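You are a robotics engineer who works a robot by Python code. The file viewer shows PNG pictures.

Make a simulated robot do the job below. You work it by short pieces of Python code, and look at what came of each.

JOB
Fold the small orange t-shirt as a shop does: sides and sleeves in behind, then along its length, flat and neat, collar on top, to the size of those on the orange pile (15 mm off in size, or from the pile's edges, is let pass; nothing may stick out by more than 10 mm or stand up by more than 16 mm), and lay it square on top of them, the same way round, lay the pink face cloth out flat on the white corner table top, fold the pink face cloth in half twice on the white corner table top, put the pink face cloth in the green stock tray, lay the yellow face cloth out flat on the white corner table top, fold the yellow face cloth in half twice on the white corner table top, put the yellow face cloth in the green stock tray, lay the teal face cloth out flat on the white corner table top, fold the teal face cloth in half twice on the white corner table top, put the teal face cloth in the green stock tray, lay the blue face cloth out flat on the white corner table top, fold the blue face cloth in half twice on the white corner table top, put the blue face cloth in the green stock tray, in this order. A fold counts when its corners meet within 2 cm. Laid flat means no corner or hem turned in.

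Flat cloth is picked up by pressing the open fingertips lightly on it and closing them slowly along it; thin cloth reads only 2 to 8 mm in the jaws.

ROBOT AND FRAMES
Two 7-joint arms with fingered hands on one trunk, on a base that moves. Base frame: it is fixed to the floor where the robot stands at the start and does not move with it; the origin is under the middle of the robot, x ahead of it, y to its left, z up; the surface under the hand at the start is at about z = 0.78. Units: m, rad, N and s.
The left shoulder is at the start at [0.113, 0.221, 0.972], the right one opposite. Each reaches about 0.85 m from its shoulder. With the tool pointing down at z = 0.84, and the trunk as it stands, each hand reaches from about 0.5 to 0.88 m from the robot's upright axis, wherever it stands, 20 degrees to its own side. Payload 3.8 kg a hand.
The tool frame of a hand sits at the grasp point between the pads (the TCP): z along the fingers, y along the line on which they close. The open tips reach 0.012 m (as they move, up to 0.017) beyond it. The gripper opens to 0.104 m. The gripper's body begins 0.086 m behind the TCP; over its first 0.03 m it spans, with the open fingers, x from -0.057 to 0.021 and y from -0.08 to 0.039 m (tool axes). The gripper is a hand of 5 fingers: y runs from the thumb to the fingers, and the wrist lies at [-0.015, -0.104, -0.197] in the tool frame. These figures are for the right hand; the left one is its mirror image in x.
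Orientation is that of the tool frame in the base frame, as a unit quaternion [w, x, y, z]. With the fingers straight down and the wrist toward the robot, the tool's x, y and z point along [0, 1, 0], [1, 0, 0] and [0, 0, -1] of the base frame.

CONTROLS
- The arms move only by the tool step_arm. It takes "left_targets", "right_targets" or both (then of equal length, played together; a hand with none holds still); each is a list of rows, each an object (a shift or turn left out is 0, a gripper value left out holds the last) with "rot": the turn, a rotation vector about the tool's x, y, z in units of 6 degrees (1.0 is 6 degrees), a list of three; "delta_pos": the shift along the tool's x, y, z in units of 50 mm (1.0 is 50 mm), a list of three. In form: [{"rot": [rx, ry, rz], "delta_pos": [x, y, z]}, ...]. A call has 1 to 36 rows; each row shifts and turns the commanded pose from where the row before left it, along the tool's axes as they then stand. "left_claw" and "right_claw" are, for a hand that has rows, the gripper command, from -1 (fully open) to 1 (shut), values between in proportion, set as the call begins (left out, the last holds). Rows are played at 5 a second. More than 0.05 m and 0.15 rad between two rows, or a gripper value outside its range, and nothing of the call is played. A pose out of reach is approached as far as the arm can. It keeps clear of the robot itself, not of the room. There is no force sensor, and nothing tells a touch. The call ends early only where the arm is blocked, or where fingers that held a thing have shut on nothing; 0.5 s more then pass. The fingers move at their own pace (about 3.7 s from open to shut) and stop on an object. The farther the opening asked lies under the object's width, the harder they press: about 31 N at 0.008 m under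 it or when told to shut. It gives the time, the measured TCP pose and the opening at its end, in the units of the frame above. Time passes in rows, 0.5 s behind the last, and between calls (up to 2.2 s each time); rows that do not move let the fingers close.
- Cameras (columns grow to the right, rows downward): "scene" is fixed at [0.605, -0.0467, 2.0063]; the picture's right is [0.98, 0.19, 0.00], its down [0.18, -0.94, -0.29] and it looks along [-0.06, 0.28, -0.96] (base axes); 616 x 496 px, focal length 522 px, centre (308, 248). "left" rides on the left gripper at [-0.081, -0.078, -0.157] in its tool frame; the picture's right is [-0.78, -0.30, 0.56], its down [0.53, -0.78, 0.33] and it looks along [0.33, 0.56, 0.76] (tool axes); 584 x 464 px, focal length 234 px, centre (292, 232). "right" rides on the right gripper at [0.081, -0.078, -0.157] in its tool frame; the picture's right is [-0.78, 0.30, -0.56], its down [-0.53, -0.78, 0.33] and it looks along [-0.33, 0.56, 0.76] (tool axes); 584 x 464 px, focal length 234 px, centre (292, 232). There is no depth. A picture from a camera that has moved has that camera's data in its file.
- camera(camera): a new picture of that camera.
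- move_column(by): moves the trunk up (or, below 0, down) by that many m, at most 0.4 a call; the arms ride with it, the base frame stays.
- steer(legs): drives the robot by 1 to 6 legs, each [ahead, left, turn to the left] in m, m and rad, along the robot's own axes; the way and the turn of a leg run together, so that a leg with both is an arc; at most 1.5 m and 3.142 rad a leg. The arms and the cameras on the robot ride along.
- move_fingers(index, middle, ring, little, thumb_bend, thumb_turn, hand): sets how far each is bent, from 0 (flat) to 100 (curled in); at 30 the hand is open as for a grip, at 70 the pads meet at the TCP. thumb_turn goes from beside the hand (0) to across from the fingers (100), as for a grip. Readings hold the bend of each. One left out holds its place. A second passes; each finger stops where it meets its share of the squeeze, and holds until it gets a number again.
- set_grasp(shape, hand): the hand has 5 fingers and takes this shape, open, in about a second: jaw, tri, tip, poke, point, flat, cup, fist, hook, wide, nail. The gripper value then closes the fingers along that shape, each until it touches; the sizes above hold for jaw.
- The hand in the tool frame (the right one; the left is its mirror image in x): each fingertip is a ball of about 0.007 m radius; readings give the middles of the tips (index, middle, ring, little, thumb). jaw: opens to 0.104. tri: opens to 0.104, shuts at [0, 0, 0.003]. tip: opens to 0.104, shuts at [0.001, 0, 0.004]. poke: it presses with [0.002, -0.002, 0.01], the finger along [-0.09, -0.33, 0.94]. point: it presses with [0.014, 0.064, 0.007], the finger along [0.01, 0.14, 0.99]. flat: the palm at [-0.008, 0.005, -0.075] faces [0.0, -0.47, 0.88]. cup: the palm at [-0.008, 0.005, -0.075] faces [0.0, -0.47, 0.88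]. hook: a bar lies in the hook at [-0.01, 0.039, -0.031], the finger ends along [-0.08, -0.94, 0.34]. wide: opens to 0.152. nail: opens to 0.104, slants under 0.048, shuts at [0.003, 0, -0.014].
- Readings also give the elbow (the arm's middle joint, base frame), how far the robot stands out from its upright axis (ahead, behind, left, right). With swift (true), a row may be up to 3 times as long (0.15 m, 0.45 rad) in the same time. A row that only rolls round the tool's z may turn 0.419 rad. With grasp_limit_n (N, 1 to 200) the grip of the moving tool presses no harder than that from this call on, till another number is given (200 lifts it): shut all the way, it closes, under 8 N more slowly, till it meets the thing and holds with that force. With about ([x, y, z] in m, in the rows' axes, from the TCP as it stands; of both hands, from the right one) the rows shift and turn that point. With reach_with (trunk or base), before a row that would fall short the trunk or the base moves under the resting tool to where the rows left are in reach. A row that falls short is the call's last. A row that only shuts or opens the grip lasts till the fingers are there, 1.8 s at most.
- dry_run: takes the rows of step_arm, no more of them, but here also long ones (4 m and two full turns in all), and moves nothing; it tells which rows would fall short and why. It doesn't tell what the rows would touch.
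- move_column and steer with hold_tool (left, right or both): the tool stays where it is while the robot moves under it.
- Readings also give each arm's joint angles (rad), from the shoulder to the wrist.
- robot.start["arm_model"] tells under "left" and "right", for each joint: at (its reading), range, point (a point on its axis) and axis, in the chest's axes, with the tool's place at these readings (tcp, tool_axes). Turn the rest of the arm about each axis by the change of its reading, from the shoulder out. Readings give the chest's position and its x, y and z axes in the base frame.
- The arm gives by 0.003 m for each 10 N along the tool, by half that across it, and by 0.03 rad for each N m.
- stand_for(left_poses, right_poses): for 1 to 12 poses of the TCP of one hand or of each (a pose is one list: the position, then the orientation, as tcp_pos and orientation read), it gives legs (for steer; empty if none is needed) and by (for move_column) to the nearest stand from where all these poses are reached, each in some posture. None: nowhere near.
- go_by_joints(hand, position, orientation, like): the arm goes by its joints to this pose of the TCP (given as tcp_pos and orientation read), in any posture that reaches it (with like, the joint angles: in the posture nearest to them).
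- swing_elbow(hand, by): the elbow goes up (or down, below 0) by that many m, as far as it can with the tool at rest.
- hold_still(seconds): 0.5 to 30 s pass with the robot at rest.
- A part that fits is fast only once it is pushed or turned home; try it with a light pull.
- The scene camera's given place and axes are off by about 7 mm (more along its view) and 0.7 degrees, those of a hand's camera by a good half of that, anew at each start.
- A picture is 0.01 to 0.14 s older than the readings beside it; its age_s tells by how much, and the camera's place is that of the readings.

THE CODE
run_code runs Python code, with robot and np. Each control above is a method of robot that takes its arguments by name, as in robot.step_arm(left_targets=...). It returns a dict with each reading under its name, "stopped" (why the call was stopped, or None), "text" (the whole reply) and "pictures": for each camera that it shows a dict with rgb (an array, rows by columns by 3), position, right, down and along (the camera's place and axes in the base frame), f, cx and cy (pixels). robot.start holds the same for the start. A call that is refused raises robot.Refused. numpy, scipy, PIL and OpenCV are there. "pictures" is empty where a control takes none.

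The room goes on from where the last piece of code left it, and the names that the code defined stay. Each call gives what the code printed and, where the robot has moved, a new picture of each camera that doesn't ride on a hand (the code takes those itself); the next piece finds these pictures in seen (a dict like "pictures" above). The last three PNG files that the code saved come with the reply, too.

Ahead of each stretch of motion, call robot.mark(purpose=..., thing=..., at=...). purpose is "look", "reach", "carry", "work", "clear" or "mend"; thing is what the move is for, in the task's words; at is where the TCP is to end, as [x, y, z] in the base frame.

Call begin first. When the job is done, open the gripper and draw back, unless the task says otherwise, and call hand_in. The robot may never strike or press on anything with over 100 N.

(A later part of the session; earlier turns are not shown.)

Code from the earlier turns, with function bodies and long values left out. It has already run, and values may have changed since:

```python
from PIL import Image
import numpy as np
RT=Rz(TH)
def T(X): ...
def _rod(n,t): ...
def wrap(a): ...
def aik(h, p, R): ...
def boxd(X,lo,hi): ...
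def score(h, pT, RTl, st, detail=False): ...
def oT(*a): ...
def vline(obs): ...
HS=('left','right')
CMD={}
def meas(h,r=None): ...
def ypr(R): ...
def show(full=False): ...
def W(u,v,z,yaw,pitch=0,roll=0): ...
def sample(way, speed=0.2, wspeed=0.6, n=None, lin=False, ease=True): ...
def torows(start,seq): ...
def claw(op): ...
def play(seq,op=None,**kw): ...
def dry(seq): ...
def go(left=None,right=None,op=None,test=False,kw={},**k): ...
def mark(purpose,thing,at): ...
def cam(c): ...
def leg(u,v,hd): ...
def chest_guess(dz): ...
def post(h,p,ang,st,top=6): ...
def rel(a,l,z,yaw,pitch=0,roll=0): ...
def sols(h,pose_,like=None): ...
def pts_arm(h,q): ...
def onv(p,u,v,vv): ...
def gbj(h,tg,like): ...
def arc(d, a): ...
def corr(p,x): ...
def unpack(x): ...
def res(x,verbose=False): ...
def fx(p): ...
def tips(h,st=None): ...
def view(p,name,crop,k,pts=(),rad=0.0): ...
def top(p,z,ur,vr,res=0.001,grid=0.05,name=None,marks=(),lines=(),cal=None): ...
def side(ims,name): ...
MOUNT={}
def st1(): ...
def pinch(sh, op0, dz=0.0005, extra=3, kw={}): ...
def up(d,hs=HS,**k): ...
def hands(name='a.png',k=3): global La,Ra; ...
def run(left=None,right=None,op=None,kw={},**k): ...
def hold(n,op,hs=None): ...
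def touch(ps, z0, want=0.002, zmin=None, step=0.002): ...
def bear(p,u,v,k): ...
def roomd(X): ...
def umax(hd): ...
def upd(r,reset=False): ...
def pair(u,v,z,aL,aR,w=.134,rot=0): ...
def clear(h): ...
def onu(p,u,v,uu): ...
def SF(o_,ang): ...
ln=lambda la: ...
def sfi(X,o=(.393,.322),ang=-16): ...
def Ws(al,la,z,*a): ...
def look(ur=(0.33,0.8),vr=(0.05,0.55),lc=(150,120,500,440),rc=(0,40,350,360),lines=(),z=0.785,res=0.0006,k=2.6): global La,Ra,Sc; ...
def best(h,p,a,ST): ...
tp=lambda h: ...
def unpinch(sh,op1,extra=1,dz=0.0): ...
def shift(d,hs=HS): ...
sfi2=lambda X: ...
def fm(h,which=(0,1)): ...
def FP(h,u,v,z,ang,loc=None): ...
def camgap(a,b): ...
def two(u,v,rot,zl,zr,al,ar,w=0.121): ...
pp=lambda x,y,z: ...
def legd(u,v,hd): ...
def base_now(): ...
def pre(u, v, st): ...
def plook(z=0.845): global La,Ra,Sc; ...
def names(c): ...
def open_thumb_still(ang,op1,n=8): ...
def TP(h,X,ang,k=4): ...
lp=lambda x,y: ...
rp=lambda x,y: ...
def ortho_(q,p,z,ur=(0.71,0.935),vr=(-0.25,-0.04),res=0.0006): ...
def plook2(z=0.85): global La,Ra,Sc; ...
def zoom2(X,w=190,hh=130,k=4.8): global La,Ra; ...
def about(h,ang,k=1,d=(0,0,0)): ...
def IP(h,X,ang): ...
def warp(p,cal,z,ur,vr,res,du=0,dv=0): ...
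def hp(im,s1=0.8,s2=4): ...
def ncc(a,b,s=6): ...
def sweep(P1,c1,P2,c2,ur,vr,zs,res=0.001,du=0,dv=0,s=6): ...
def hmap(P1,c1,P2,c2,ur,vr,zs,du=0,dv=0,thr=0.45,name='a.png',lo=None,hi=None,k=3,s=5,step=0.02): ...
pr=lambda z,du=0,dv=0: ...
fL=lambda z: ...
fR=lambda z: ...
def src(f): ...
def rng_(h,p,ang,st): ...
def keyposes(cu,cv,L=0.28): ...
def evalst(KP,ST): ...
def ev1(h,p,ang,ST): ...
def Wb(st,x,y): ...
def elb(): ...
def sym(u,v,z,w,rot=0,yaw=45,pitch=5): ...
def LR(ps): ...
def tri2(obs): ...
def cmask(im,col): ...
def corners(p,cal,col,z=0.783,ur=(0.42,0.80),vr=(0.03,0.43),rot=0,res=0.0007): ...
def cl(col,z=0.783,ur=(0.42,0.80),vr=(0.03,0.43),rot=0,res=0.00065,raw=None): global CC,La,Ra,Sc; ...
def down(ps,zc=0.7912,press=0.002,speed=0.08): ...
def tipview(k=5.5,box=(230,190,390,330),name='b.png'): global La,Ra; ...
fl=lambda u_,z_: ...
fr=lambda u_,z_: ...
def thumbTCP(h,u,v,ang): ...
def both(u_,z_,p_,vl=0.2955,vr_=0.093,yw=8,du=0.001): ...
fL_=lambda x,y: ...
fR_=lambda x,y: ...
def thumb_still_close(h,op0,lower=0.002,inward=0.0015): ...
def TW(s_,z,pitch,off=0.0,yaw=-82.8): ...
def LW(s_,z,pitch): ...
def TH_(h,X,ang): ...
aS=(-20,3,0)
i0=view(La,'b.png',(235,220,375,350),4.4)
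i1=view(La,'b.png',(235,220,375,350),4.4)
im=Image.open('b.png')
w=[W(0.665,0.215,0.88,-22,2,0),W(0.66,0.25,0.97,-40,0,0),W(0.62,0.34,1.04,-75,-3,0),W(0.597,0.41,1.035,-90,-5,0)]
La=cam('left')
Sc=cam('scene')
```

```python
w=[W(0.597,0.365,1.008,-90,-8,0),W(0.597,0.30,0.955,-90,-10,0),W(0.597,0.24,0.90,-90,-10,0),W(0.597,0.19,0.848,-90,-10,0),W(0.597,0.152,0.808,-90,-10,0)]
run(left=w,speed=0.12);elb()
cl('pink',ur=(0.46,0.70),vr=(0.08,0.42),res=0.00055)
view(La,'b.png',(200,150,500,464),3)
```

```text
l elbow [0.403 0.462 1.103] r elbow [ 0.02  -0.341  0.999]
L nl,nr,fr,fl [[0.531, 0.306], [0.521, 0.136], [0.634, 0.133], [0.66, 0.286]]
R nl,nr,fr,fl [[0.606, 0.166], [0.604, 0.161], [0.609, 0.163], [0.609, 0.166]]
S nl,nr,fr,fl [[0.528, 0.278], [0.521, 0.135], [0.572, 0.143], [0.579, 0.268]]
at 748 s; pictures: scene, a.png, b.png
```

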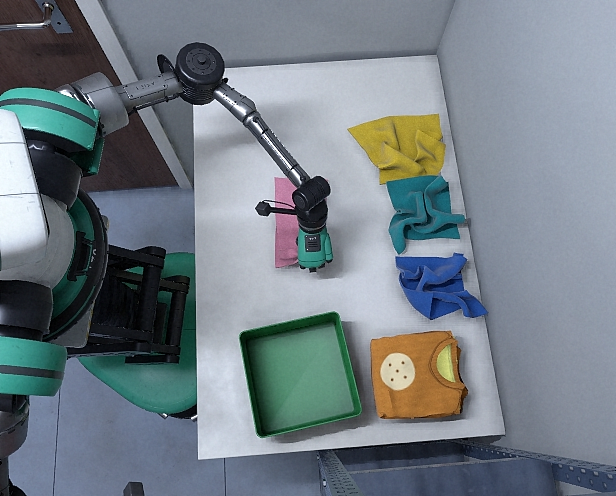

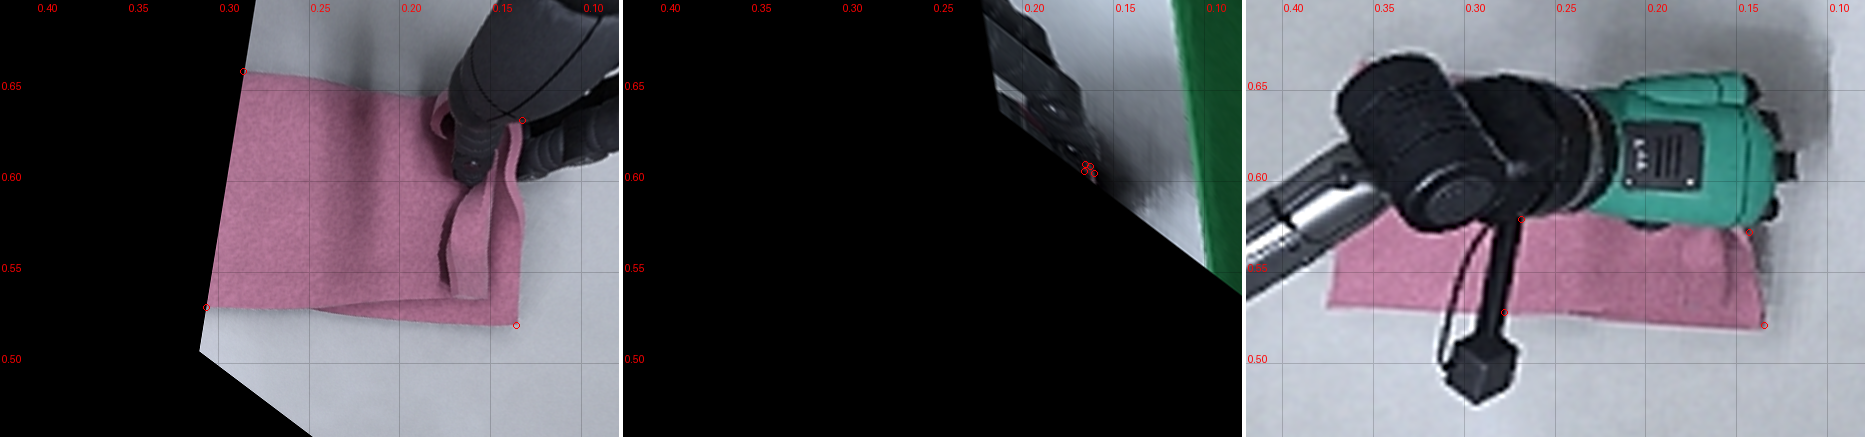

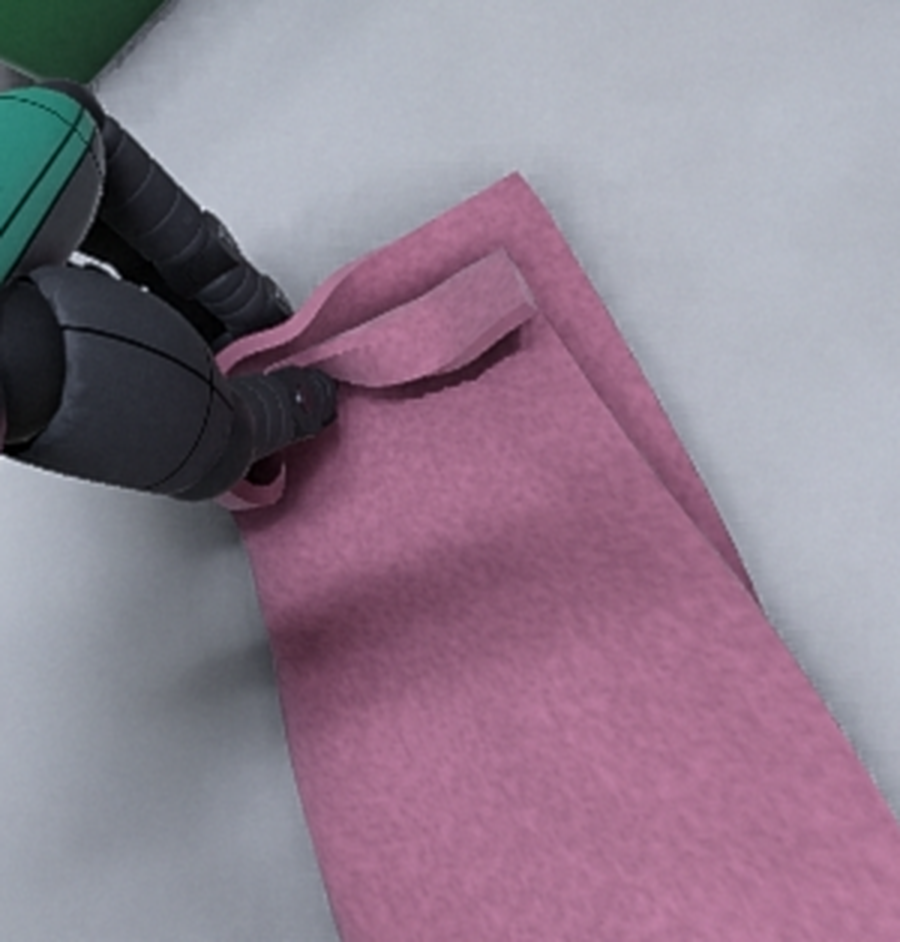

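```python
unpinch({'left':-1},0.04,dz=0.004)
mark('clear','pink face cloth',W(0.59,0.20,0.90,-80,5,0))
run(left=[W(0.597,0.115,0.825,-90,-6,0),W(0.595,0.14,0.87,-86,0,0),W(0.585,0.20,0.90,-80,5,0)],speed=0.12);elb()
cl('pink',ur=(0.46,0.70),vr=(0.08,0.42),res=0.00055)
view(La,'b.png',(200,130,500,464),3)
```

```text
l elbow [0.339 0.546 1.126] r elbow [ 0.019 -0.341  0.998]
L nl,nr,fr,fl [[0.533, 0.341], [0.528, 0.124], [0.648, 0.1], [0.674, 0.345]]
R nl,nr,fr,fl [[0.635, 0.21], [0.565, 0.116], [0.632, 0.121], [0.637, 0.209]]
S nl,nr,fr,fl [[0.533, 0.372], [0.517, 0.13], [0.632, 0.111], [0.554, 0.369]]
at 752 s; pictures: scene, a.png, b.png
```

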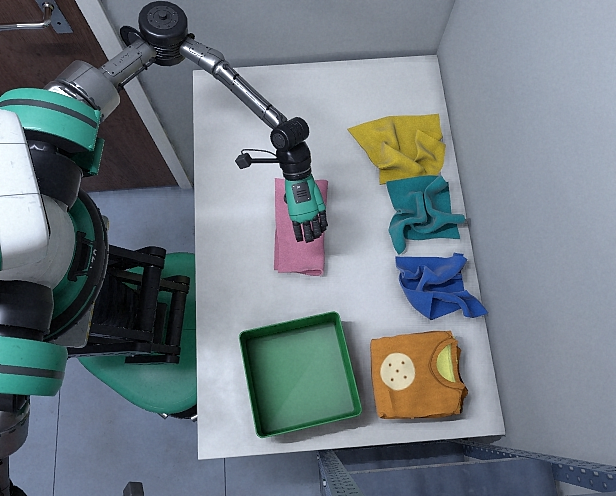

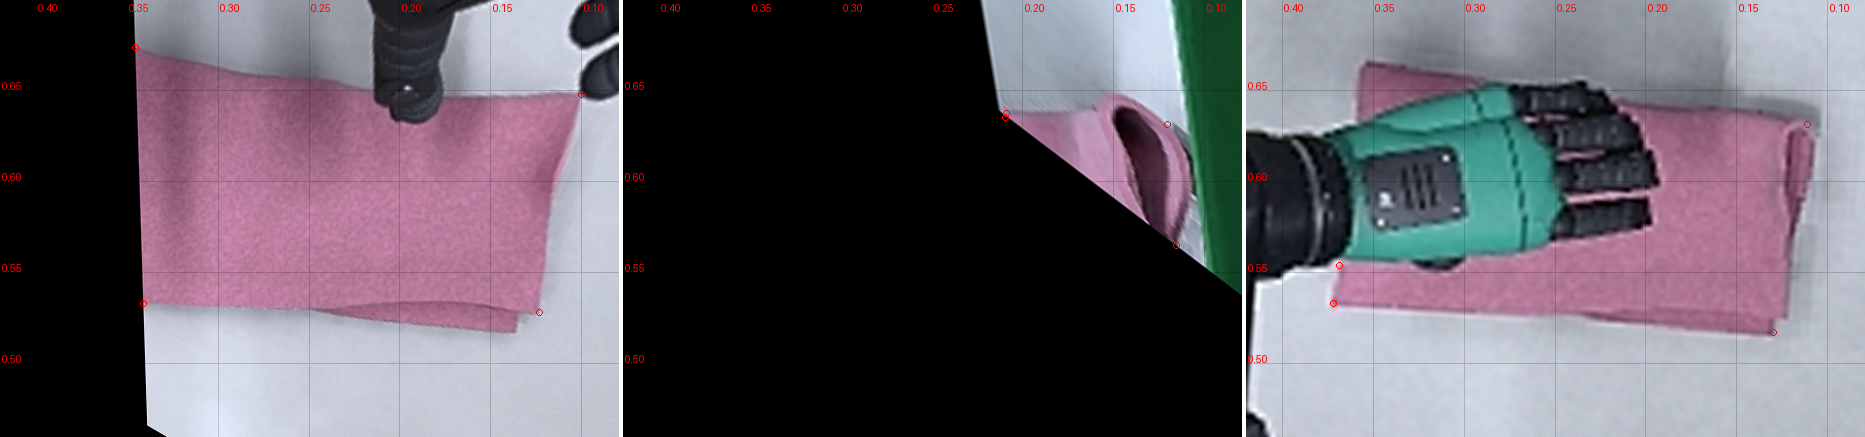

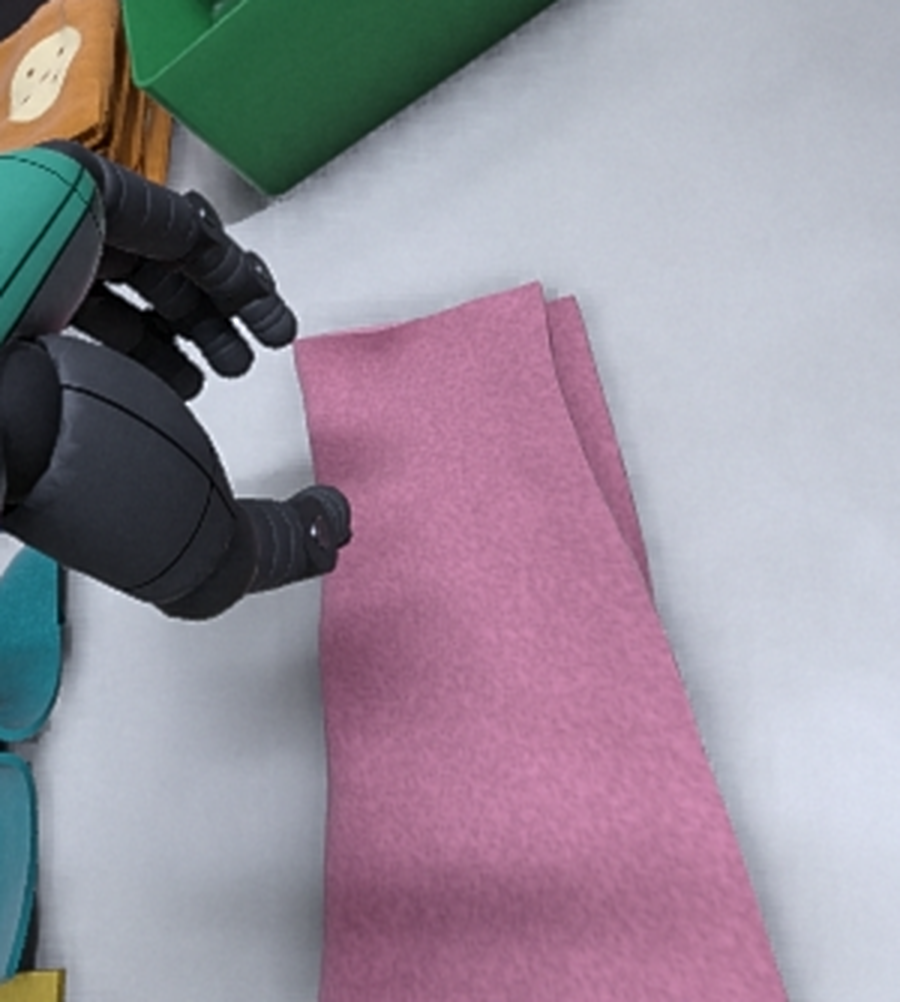

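```python
mark('reach','pink face cloth',W(0.565,0.375,0.835,-60,20,0))
run(left=[W(0.575,0.30,0.875,-70,12,0),W(0.565,0.375,0.835,-60,20,0)],speed=0.16);elb();clear('left')
La=cam('left');Sc=cam('scene');print(T(La['position']))
side([top(La,0.785,(0.50,0.70),(0.24,0.41),res=0.00025,grid=0.01,cal=MOUNT['left']),top(Sc,0.785,(0.50,0.70),(0.10,0.41),res=0.0003,grid=0.02)],'a.png')
im=view(La,'b.png',(220,170,440,380),5)
```

```text
l elbow [0.223 0.607 1.153] r elbow [ 0.019 -0.341  0.998]
left clearance 0.054 at [0.22 0.61 1.15] wrist [0.494 0.526 0.986]
[0.43140505 0.44385481 0.9564    ]
at 754 s; pictures: scene, a.png, b.png
```

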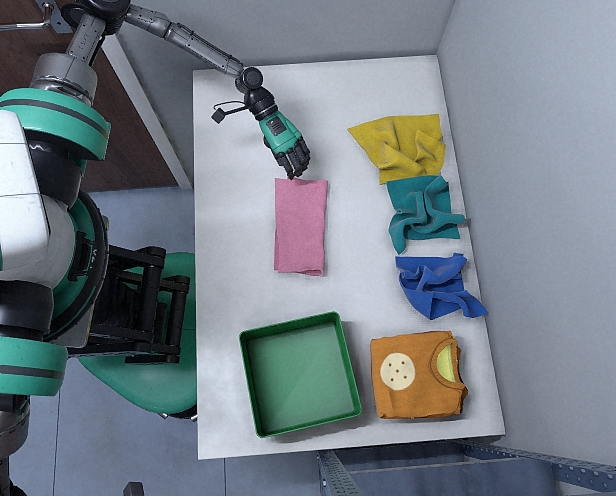

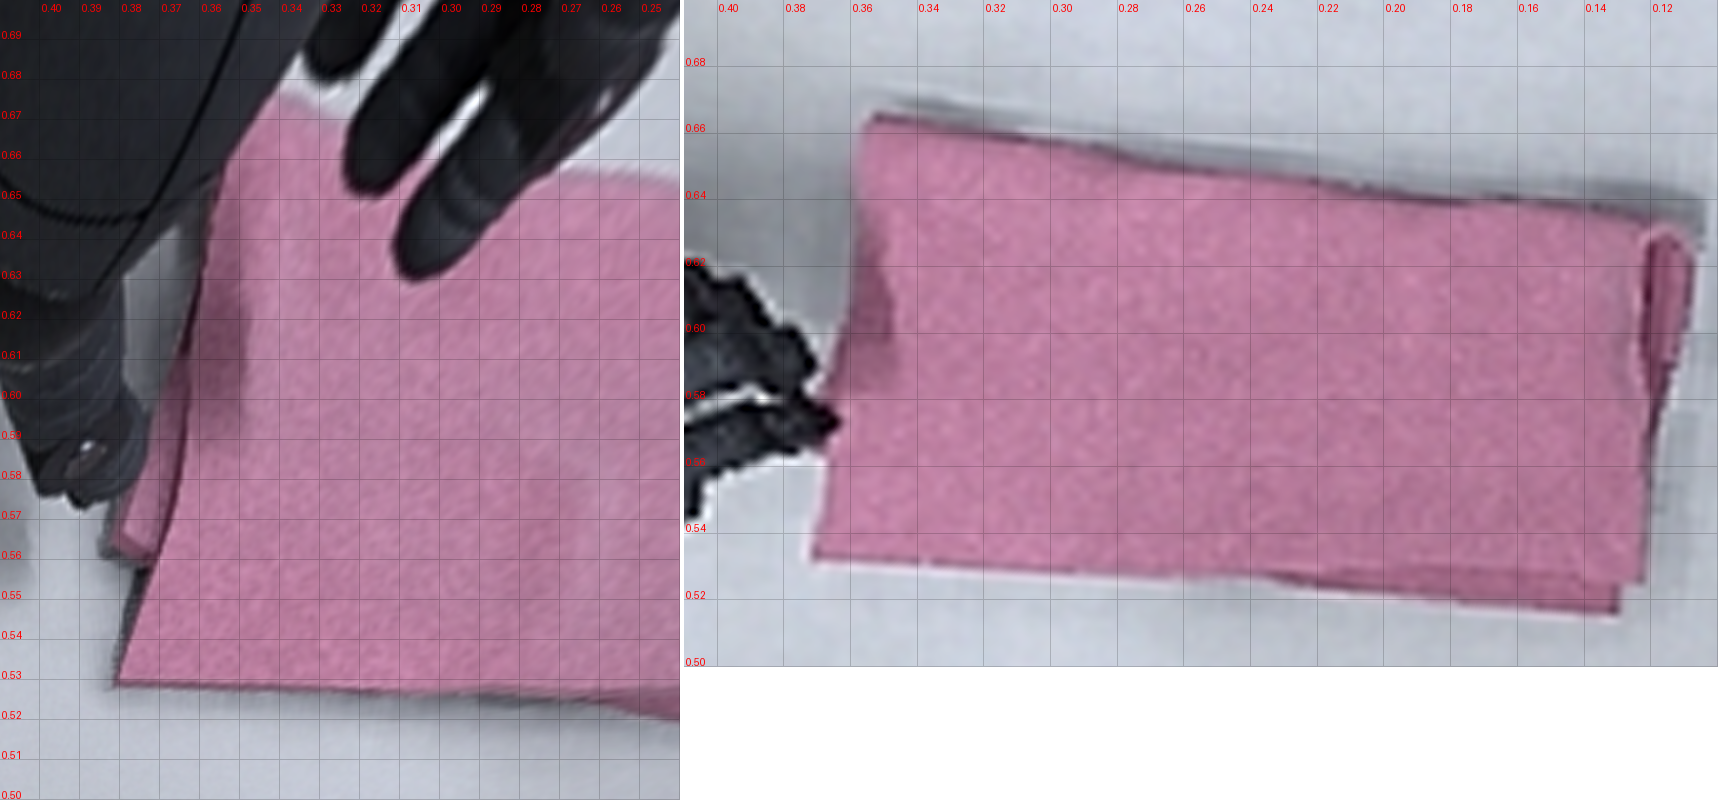

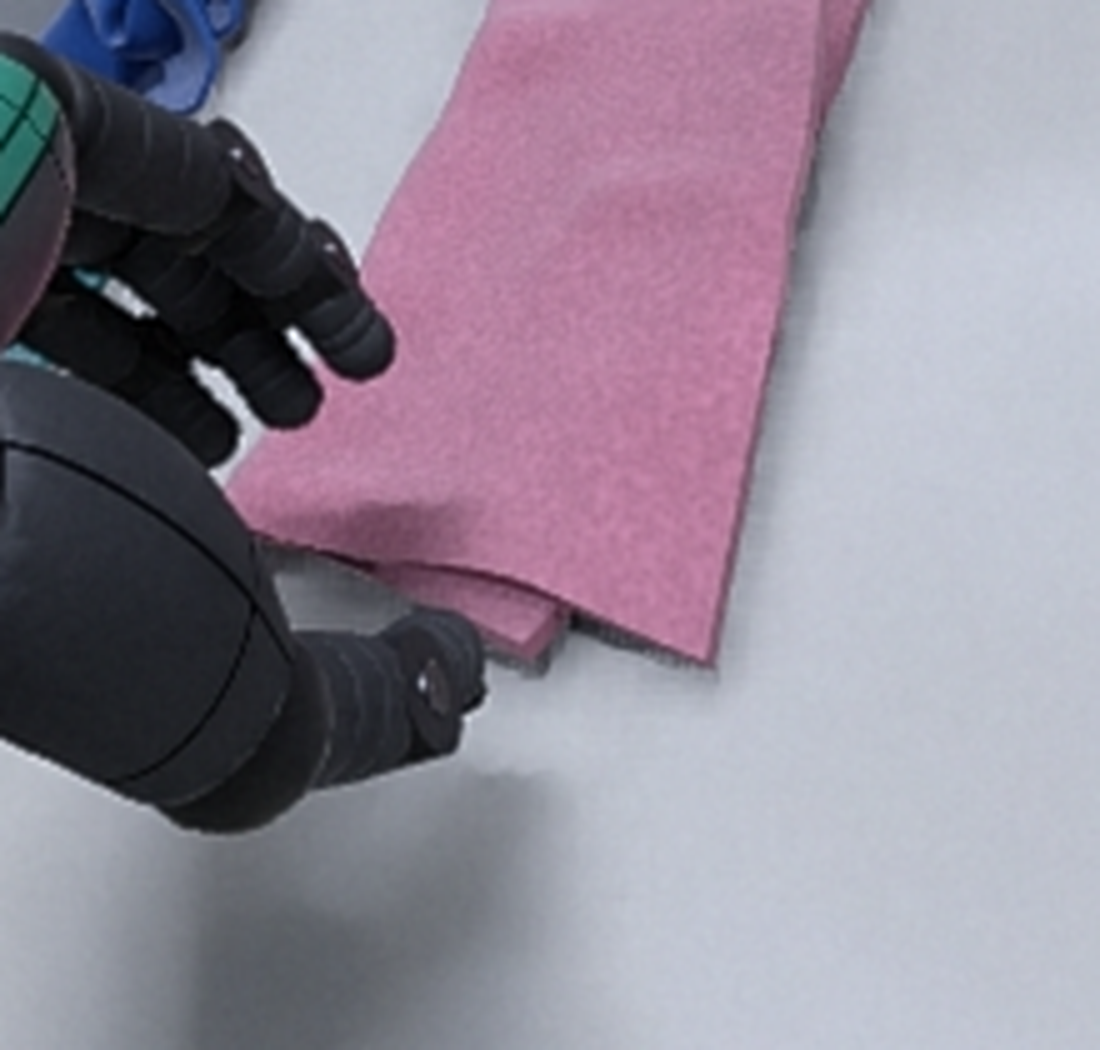

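```python
aS=(-55,17,0);dd=np.array([np.cos(np.radians(-53)),np.sin(np.radians(-53))]);K=np.array([0.530,0.380])
Q=lambda s_,z:(*(K+dd*s_),z)
mark('mend','pink face cloth',TP('left',Q(0.02,0.797),aS))
run(left=[TH_('left',Q(-0.014,0.800),aS)],speed=0.08);ERR={h:meas(h)[0]-CMD[h][0] for h in HS}
run(left=[TH_('left',Q(-0.013,0.7853),aS)],speed=0.04);print((tips('left')@RT).round(4)[4]);elb()
run(left=[TH_('left',Q(0.005,0.7853),aS)],speed=0.025)
La=cam('left');i0=view(La,'b.png',(235,220,375,350),4.4)
run(left=[TH_('left',Q(0.011,0.793),aS),TH_('left',Q(0.016,0.799),aS)],speed=0.025)
La=cam('left');i1=view(La,'b.png',(235,220,375,350),4.4)
side([i0,i1],'b.png');im=Image.open('b.png');Image.fromarray((255*(np.asarray(im)/255.)**0.7).astype(np.uint8)).save('b.png')
```

```text
[0.5237 0.3902 0.7865]
l elbow [0.218 0.609 1.154] r elbow [ 0.019 -0.341  0.998]
at 758 s; pictures: scene, b.png
```

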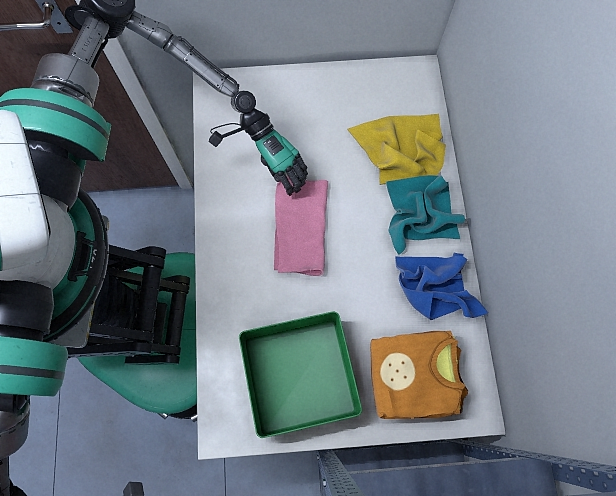

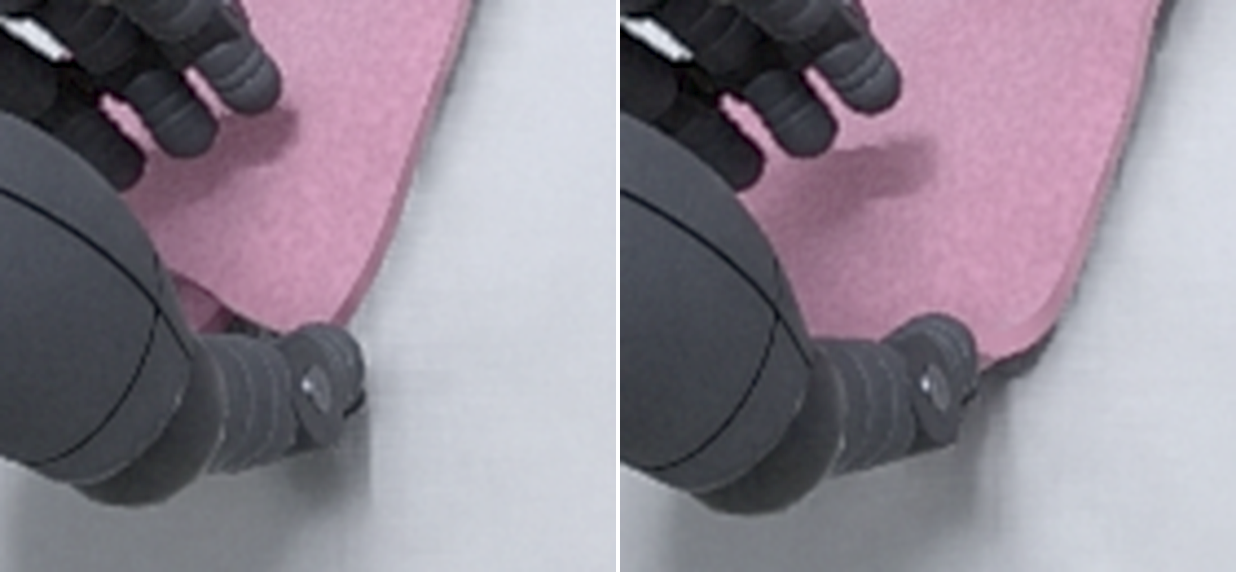

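```python
run(left=[TH_('left',Q(0.021,0.792),aS),TH_('left',Q(0.026,0.7862),aS)],speed=0.025);print((tips('left')@RT).round(4)[4])
La=cam('left');i0=view(La,'b.png',(235,220,375,350),6)
im=Image.open('b.png');Image.fromarray((255*(np.asarray(im)/255.)**0.7).astype(np.uint8)).save('b.png')
```

```text
[0.5462 0.3588 0.7871]
at 760 s; pictures: scene, b.png
```

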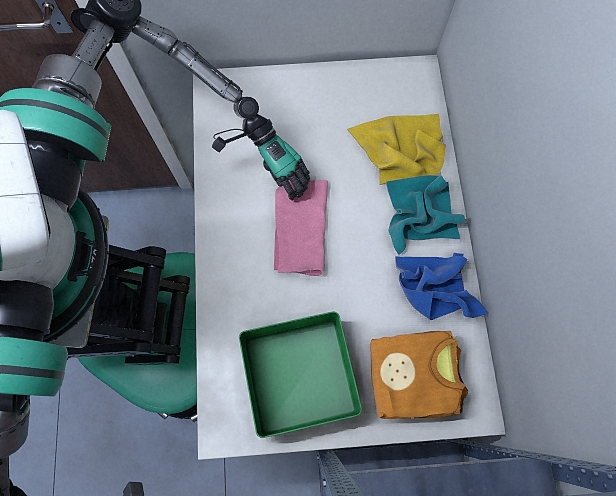

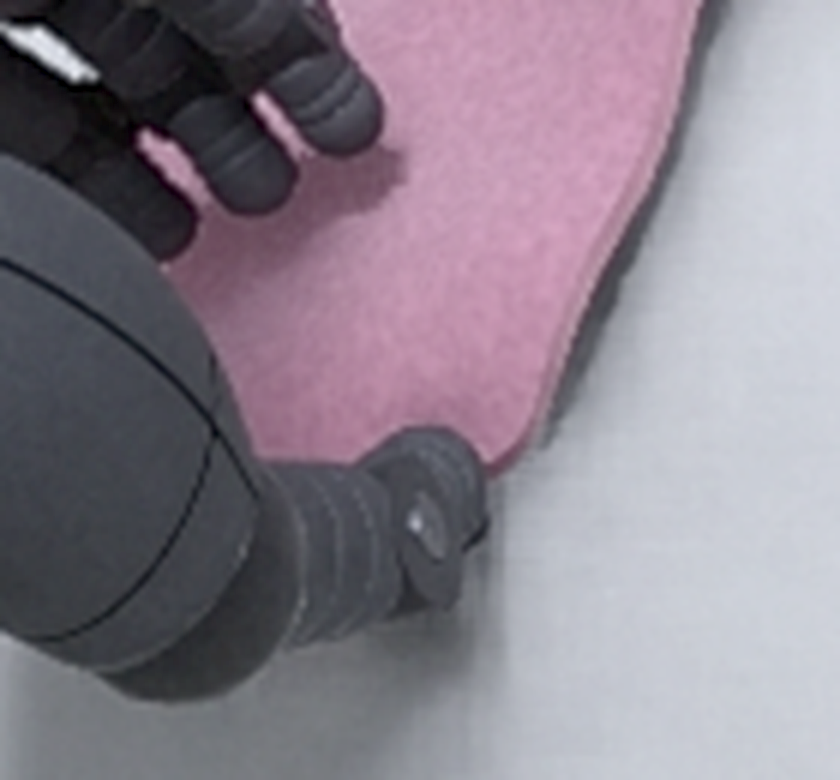

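```python
La=cam('left');Sc=cam('scene');print(T(La['position']))
side([top(La,0.785,(0.50,0.70),(0.22,0.41),res=0.00025,grid=0.01,cal=MOUNT['left']),top(Sc,0.785,(0.50,0.70),(0.10,0.41),res=0.0003,grid=0.02)],'a.png')
im=view(La,'b.png',(220,150,440,360),4.5)
```

```text
[0.42563632 0.38900145 0.925     ]
at 760 s; pictures: a.png, b.png
```

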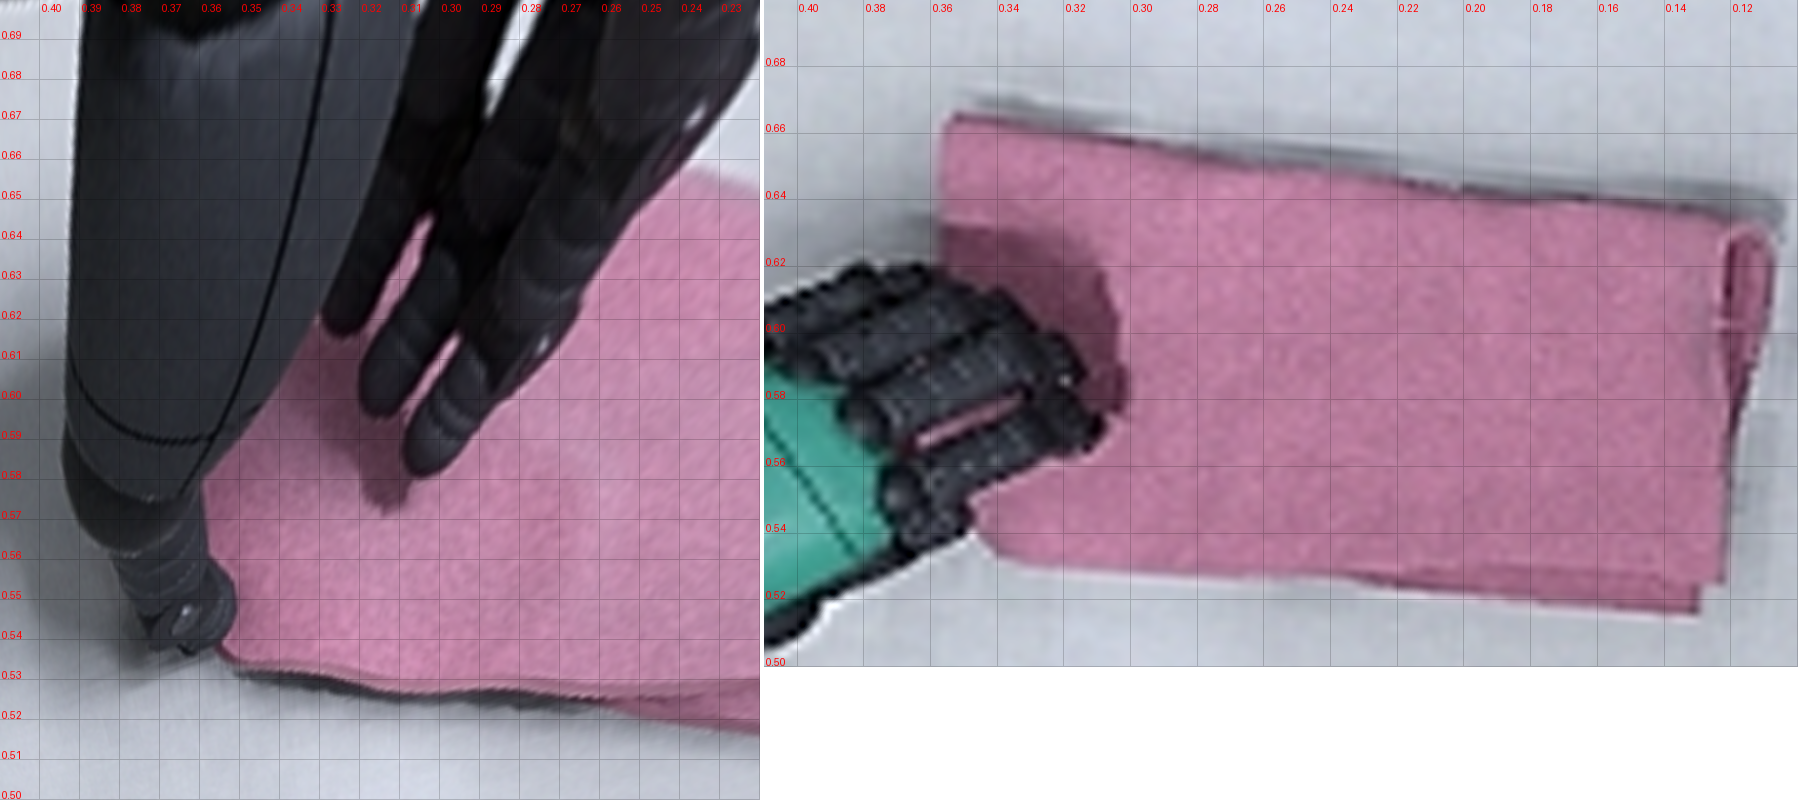

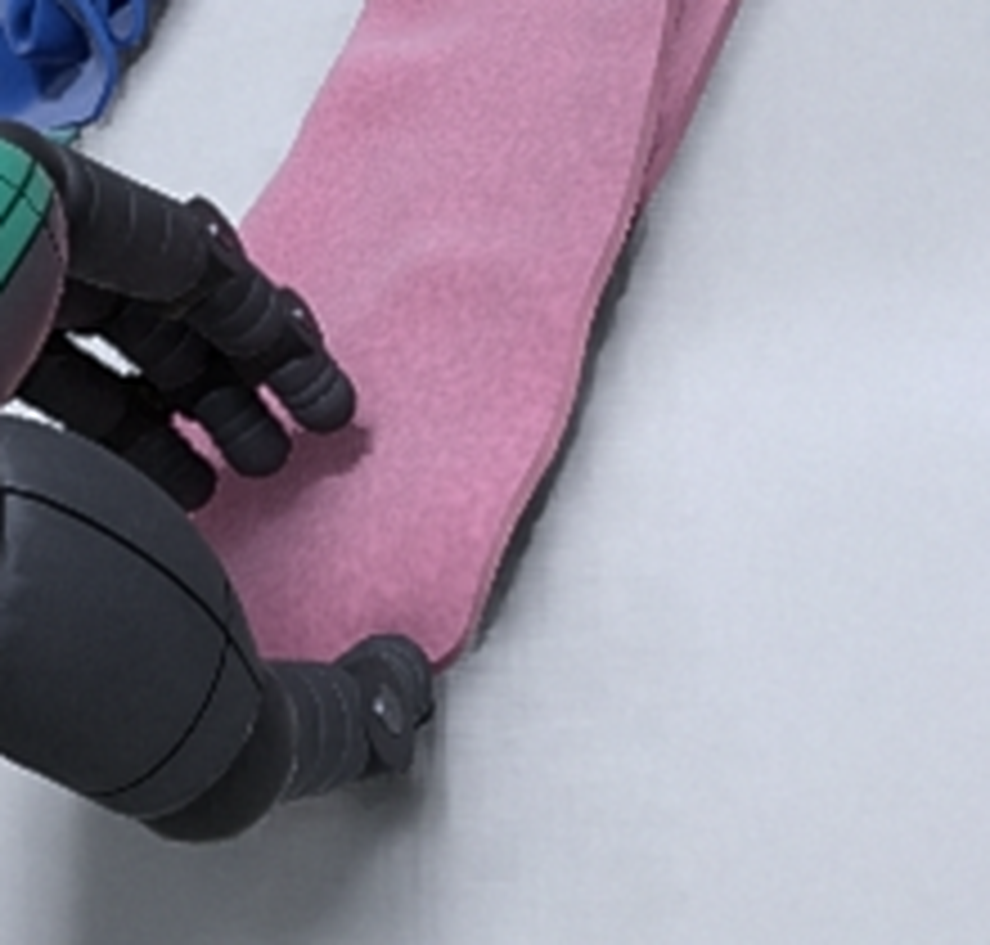

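```python
run(left=[TH_('left',Q(0.0,0.788),aS),TH_('left',Q(-0.012,0.80),aS),W(0.565,0.35,0.84,-50,10,0)],speed=0.06)
upd(robot.swing_elbow(hand='left',by=-0.13));elb()
d,a=leg(0.05,0.11,0);upd(robot.steer(legs=[arc(d,a)],hold_tool='left'),True);print(base_now());elb();clear('left');print(T(CMD['left'][0]),T(CMD['right'][0]))
La=cam('left');Sc=cam('scene')
side([top(La,0.785,(0.50,0.70),(0.22,0.41),res=0.00025,grid=0.01,cal=MOUNT['left']),top(Sc,0.785,(0.50,0.70),(0.10,0.41),res=0.0003,grid=0.02)],'a.png')
```

```text
l elbow [0.18  0.58  1.031] r elbow [ 0.02  -0.342  0.998]
(np.float64(0.05463862234469348), np.float64(0.11020662842258609), np.float64(-0.43120998805934896))
l elbow [0.174 0.552 0.995] r elbow [ 0.052 -0.348  0.998]
left clearance 0.089 at [0.17 0.55 0.99] wrist [0.49  0.463 1.018]
[0.56615549 0.34899429 0.8404    ] [ 0.45784851 -0.30722845  0.9889    ]
at 767 s; pictures: scene, a.png
```

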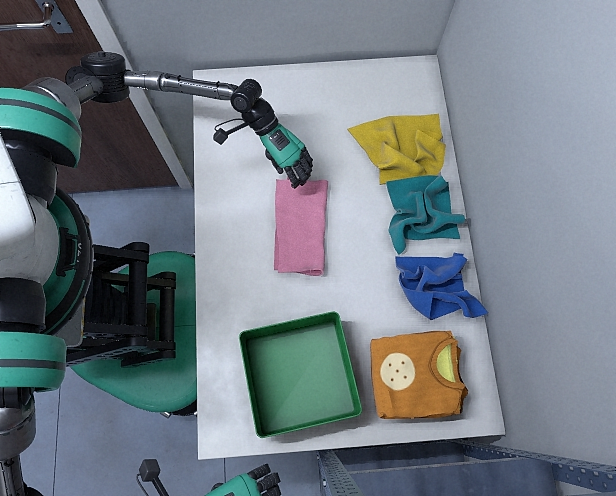

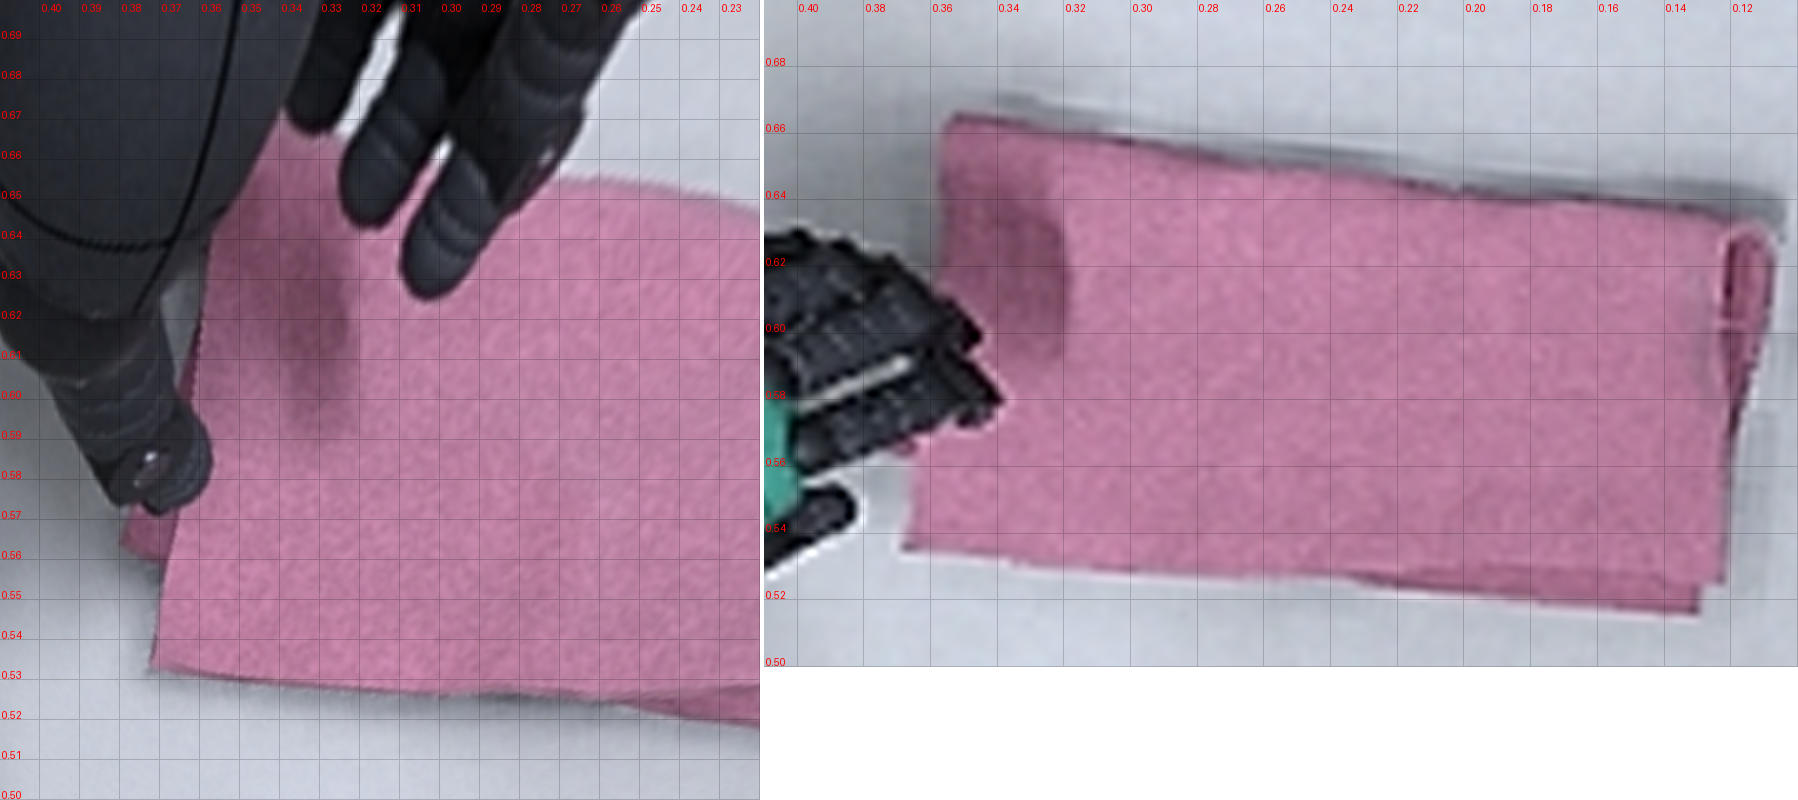

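```python
aP=(-92,3,0)
mark('mend','pink face cloth',W(0.5405,0.335,0.789,*aP))
run(left=[W(0.55,0.34,0.825,-75,6,0),W(0.5405,0.335,0.805,*aP)],speed=0.1)
down({'left':(0.5405,0.335,*aP)},zc=0.7917,press=0.003);print((tips('left')@RT).round(4))
La=cam('left');i0=view(La,'b.png',(235,210,395,350),4.4)
pinch({'left':1},0.04,kw=dict(grasp_limit_n=15));st1();P0=T(CMD['left'][0]);print(P0)
run(**shift([[0.008,0.004,0.025]],('left',)),speed=0.05)
La=cam('left');side([i0,view(La,'b.png',(225,210,425,390),3.5)],'b.png')
```

```text
l cz 0.7885 err [ 0.2 -0.9  2.8] op 0.0418 tipz [0.7892 0.7897 0.7874] b [54.0, 55.0, 55.0, 55.0, 54.0, 100.0] | r cz 0.9889 err [-0.5 -0.3  0.1] op 0.0415 tipz [0.9895 0.989  0.9811] b [54.0, 55.0, 55.0, 55.0, 53.0, 100.0]
[[0.5339 0.3064 0.7892]
 [0.5505 0.3077 0.7897]
 [0.5682 0.306  0.7921]
 [0.5825 0.3036 0.8047]
 [0.5411 0.3627 0.7874]]
l cz 0.7890 err [ 0.6 -0.2  3.2] op 0.0 tipz [0.7879 0.7882 0.788 ] b [70.0, 70.0, 72.0, 72.0, 70.0, 100.0] | r cz 0.9889 err [-0.5 -0.1  0.1] op 0.0415 tipz [0.9895 0.989  0.9811] b [54.0, 55.0, 55.0, 55.0, 53.0, 100.0]
[0.53987058 0.31687885 0.789     ]
at 773 s; pictures: scene, b.png
```

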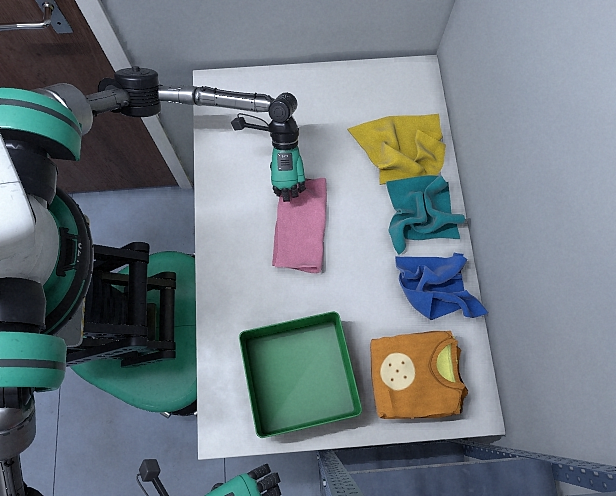

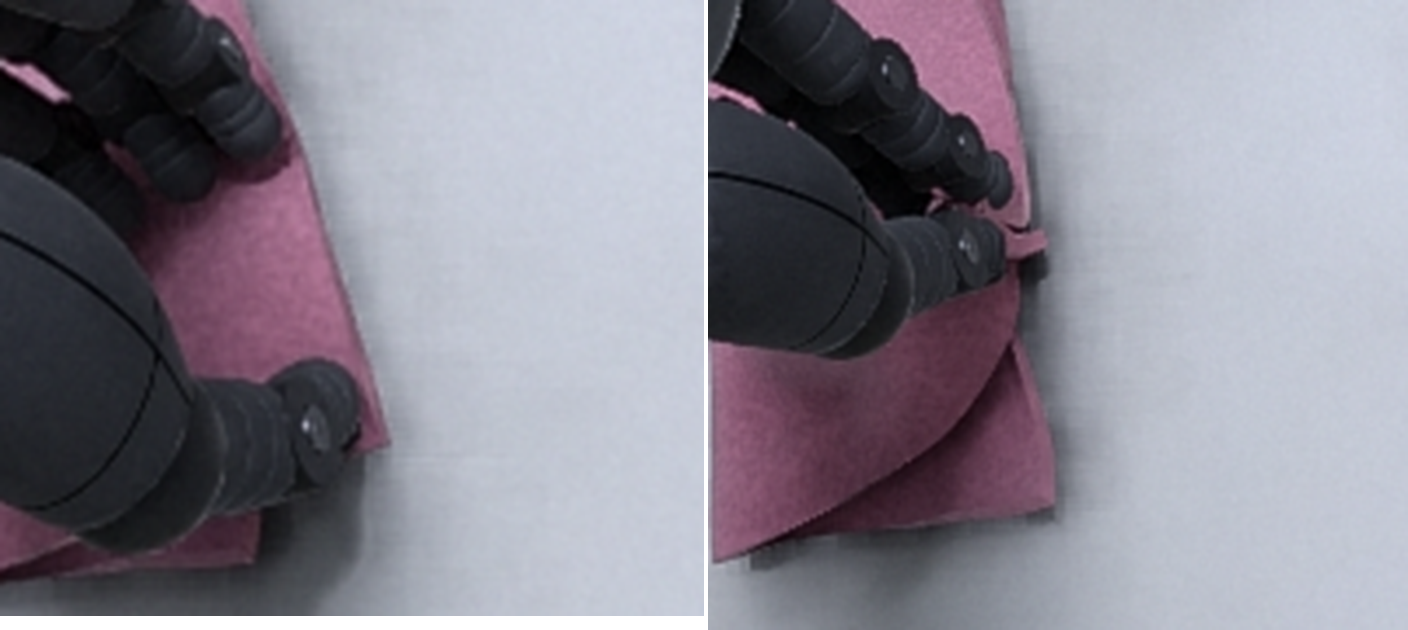

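```python
La=cam('left');Sc=cam('scene');print(T(La['position']))
side([top(La,0.783,(0.50,0.70),(0.22,0.41),res=0.00025,grid=0.01,cal=MOUNT['left']),top(Sc,0.785,(0.50,0.70),(0.10,0.41),res=0.0003,grid=0.02)],'a.png')
im=view(La,'b.png',(230,210,370,380),6);Image.fromarray((255*(np.asarray(im)/255.)**0.7).astype(np.uint8)).save('b.png')
```

```text
[0.47106827 0.40950603 0.9667    ]
at 773 s; pictures: a.png, b.png
```

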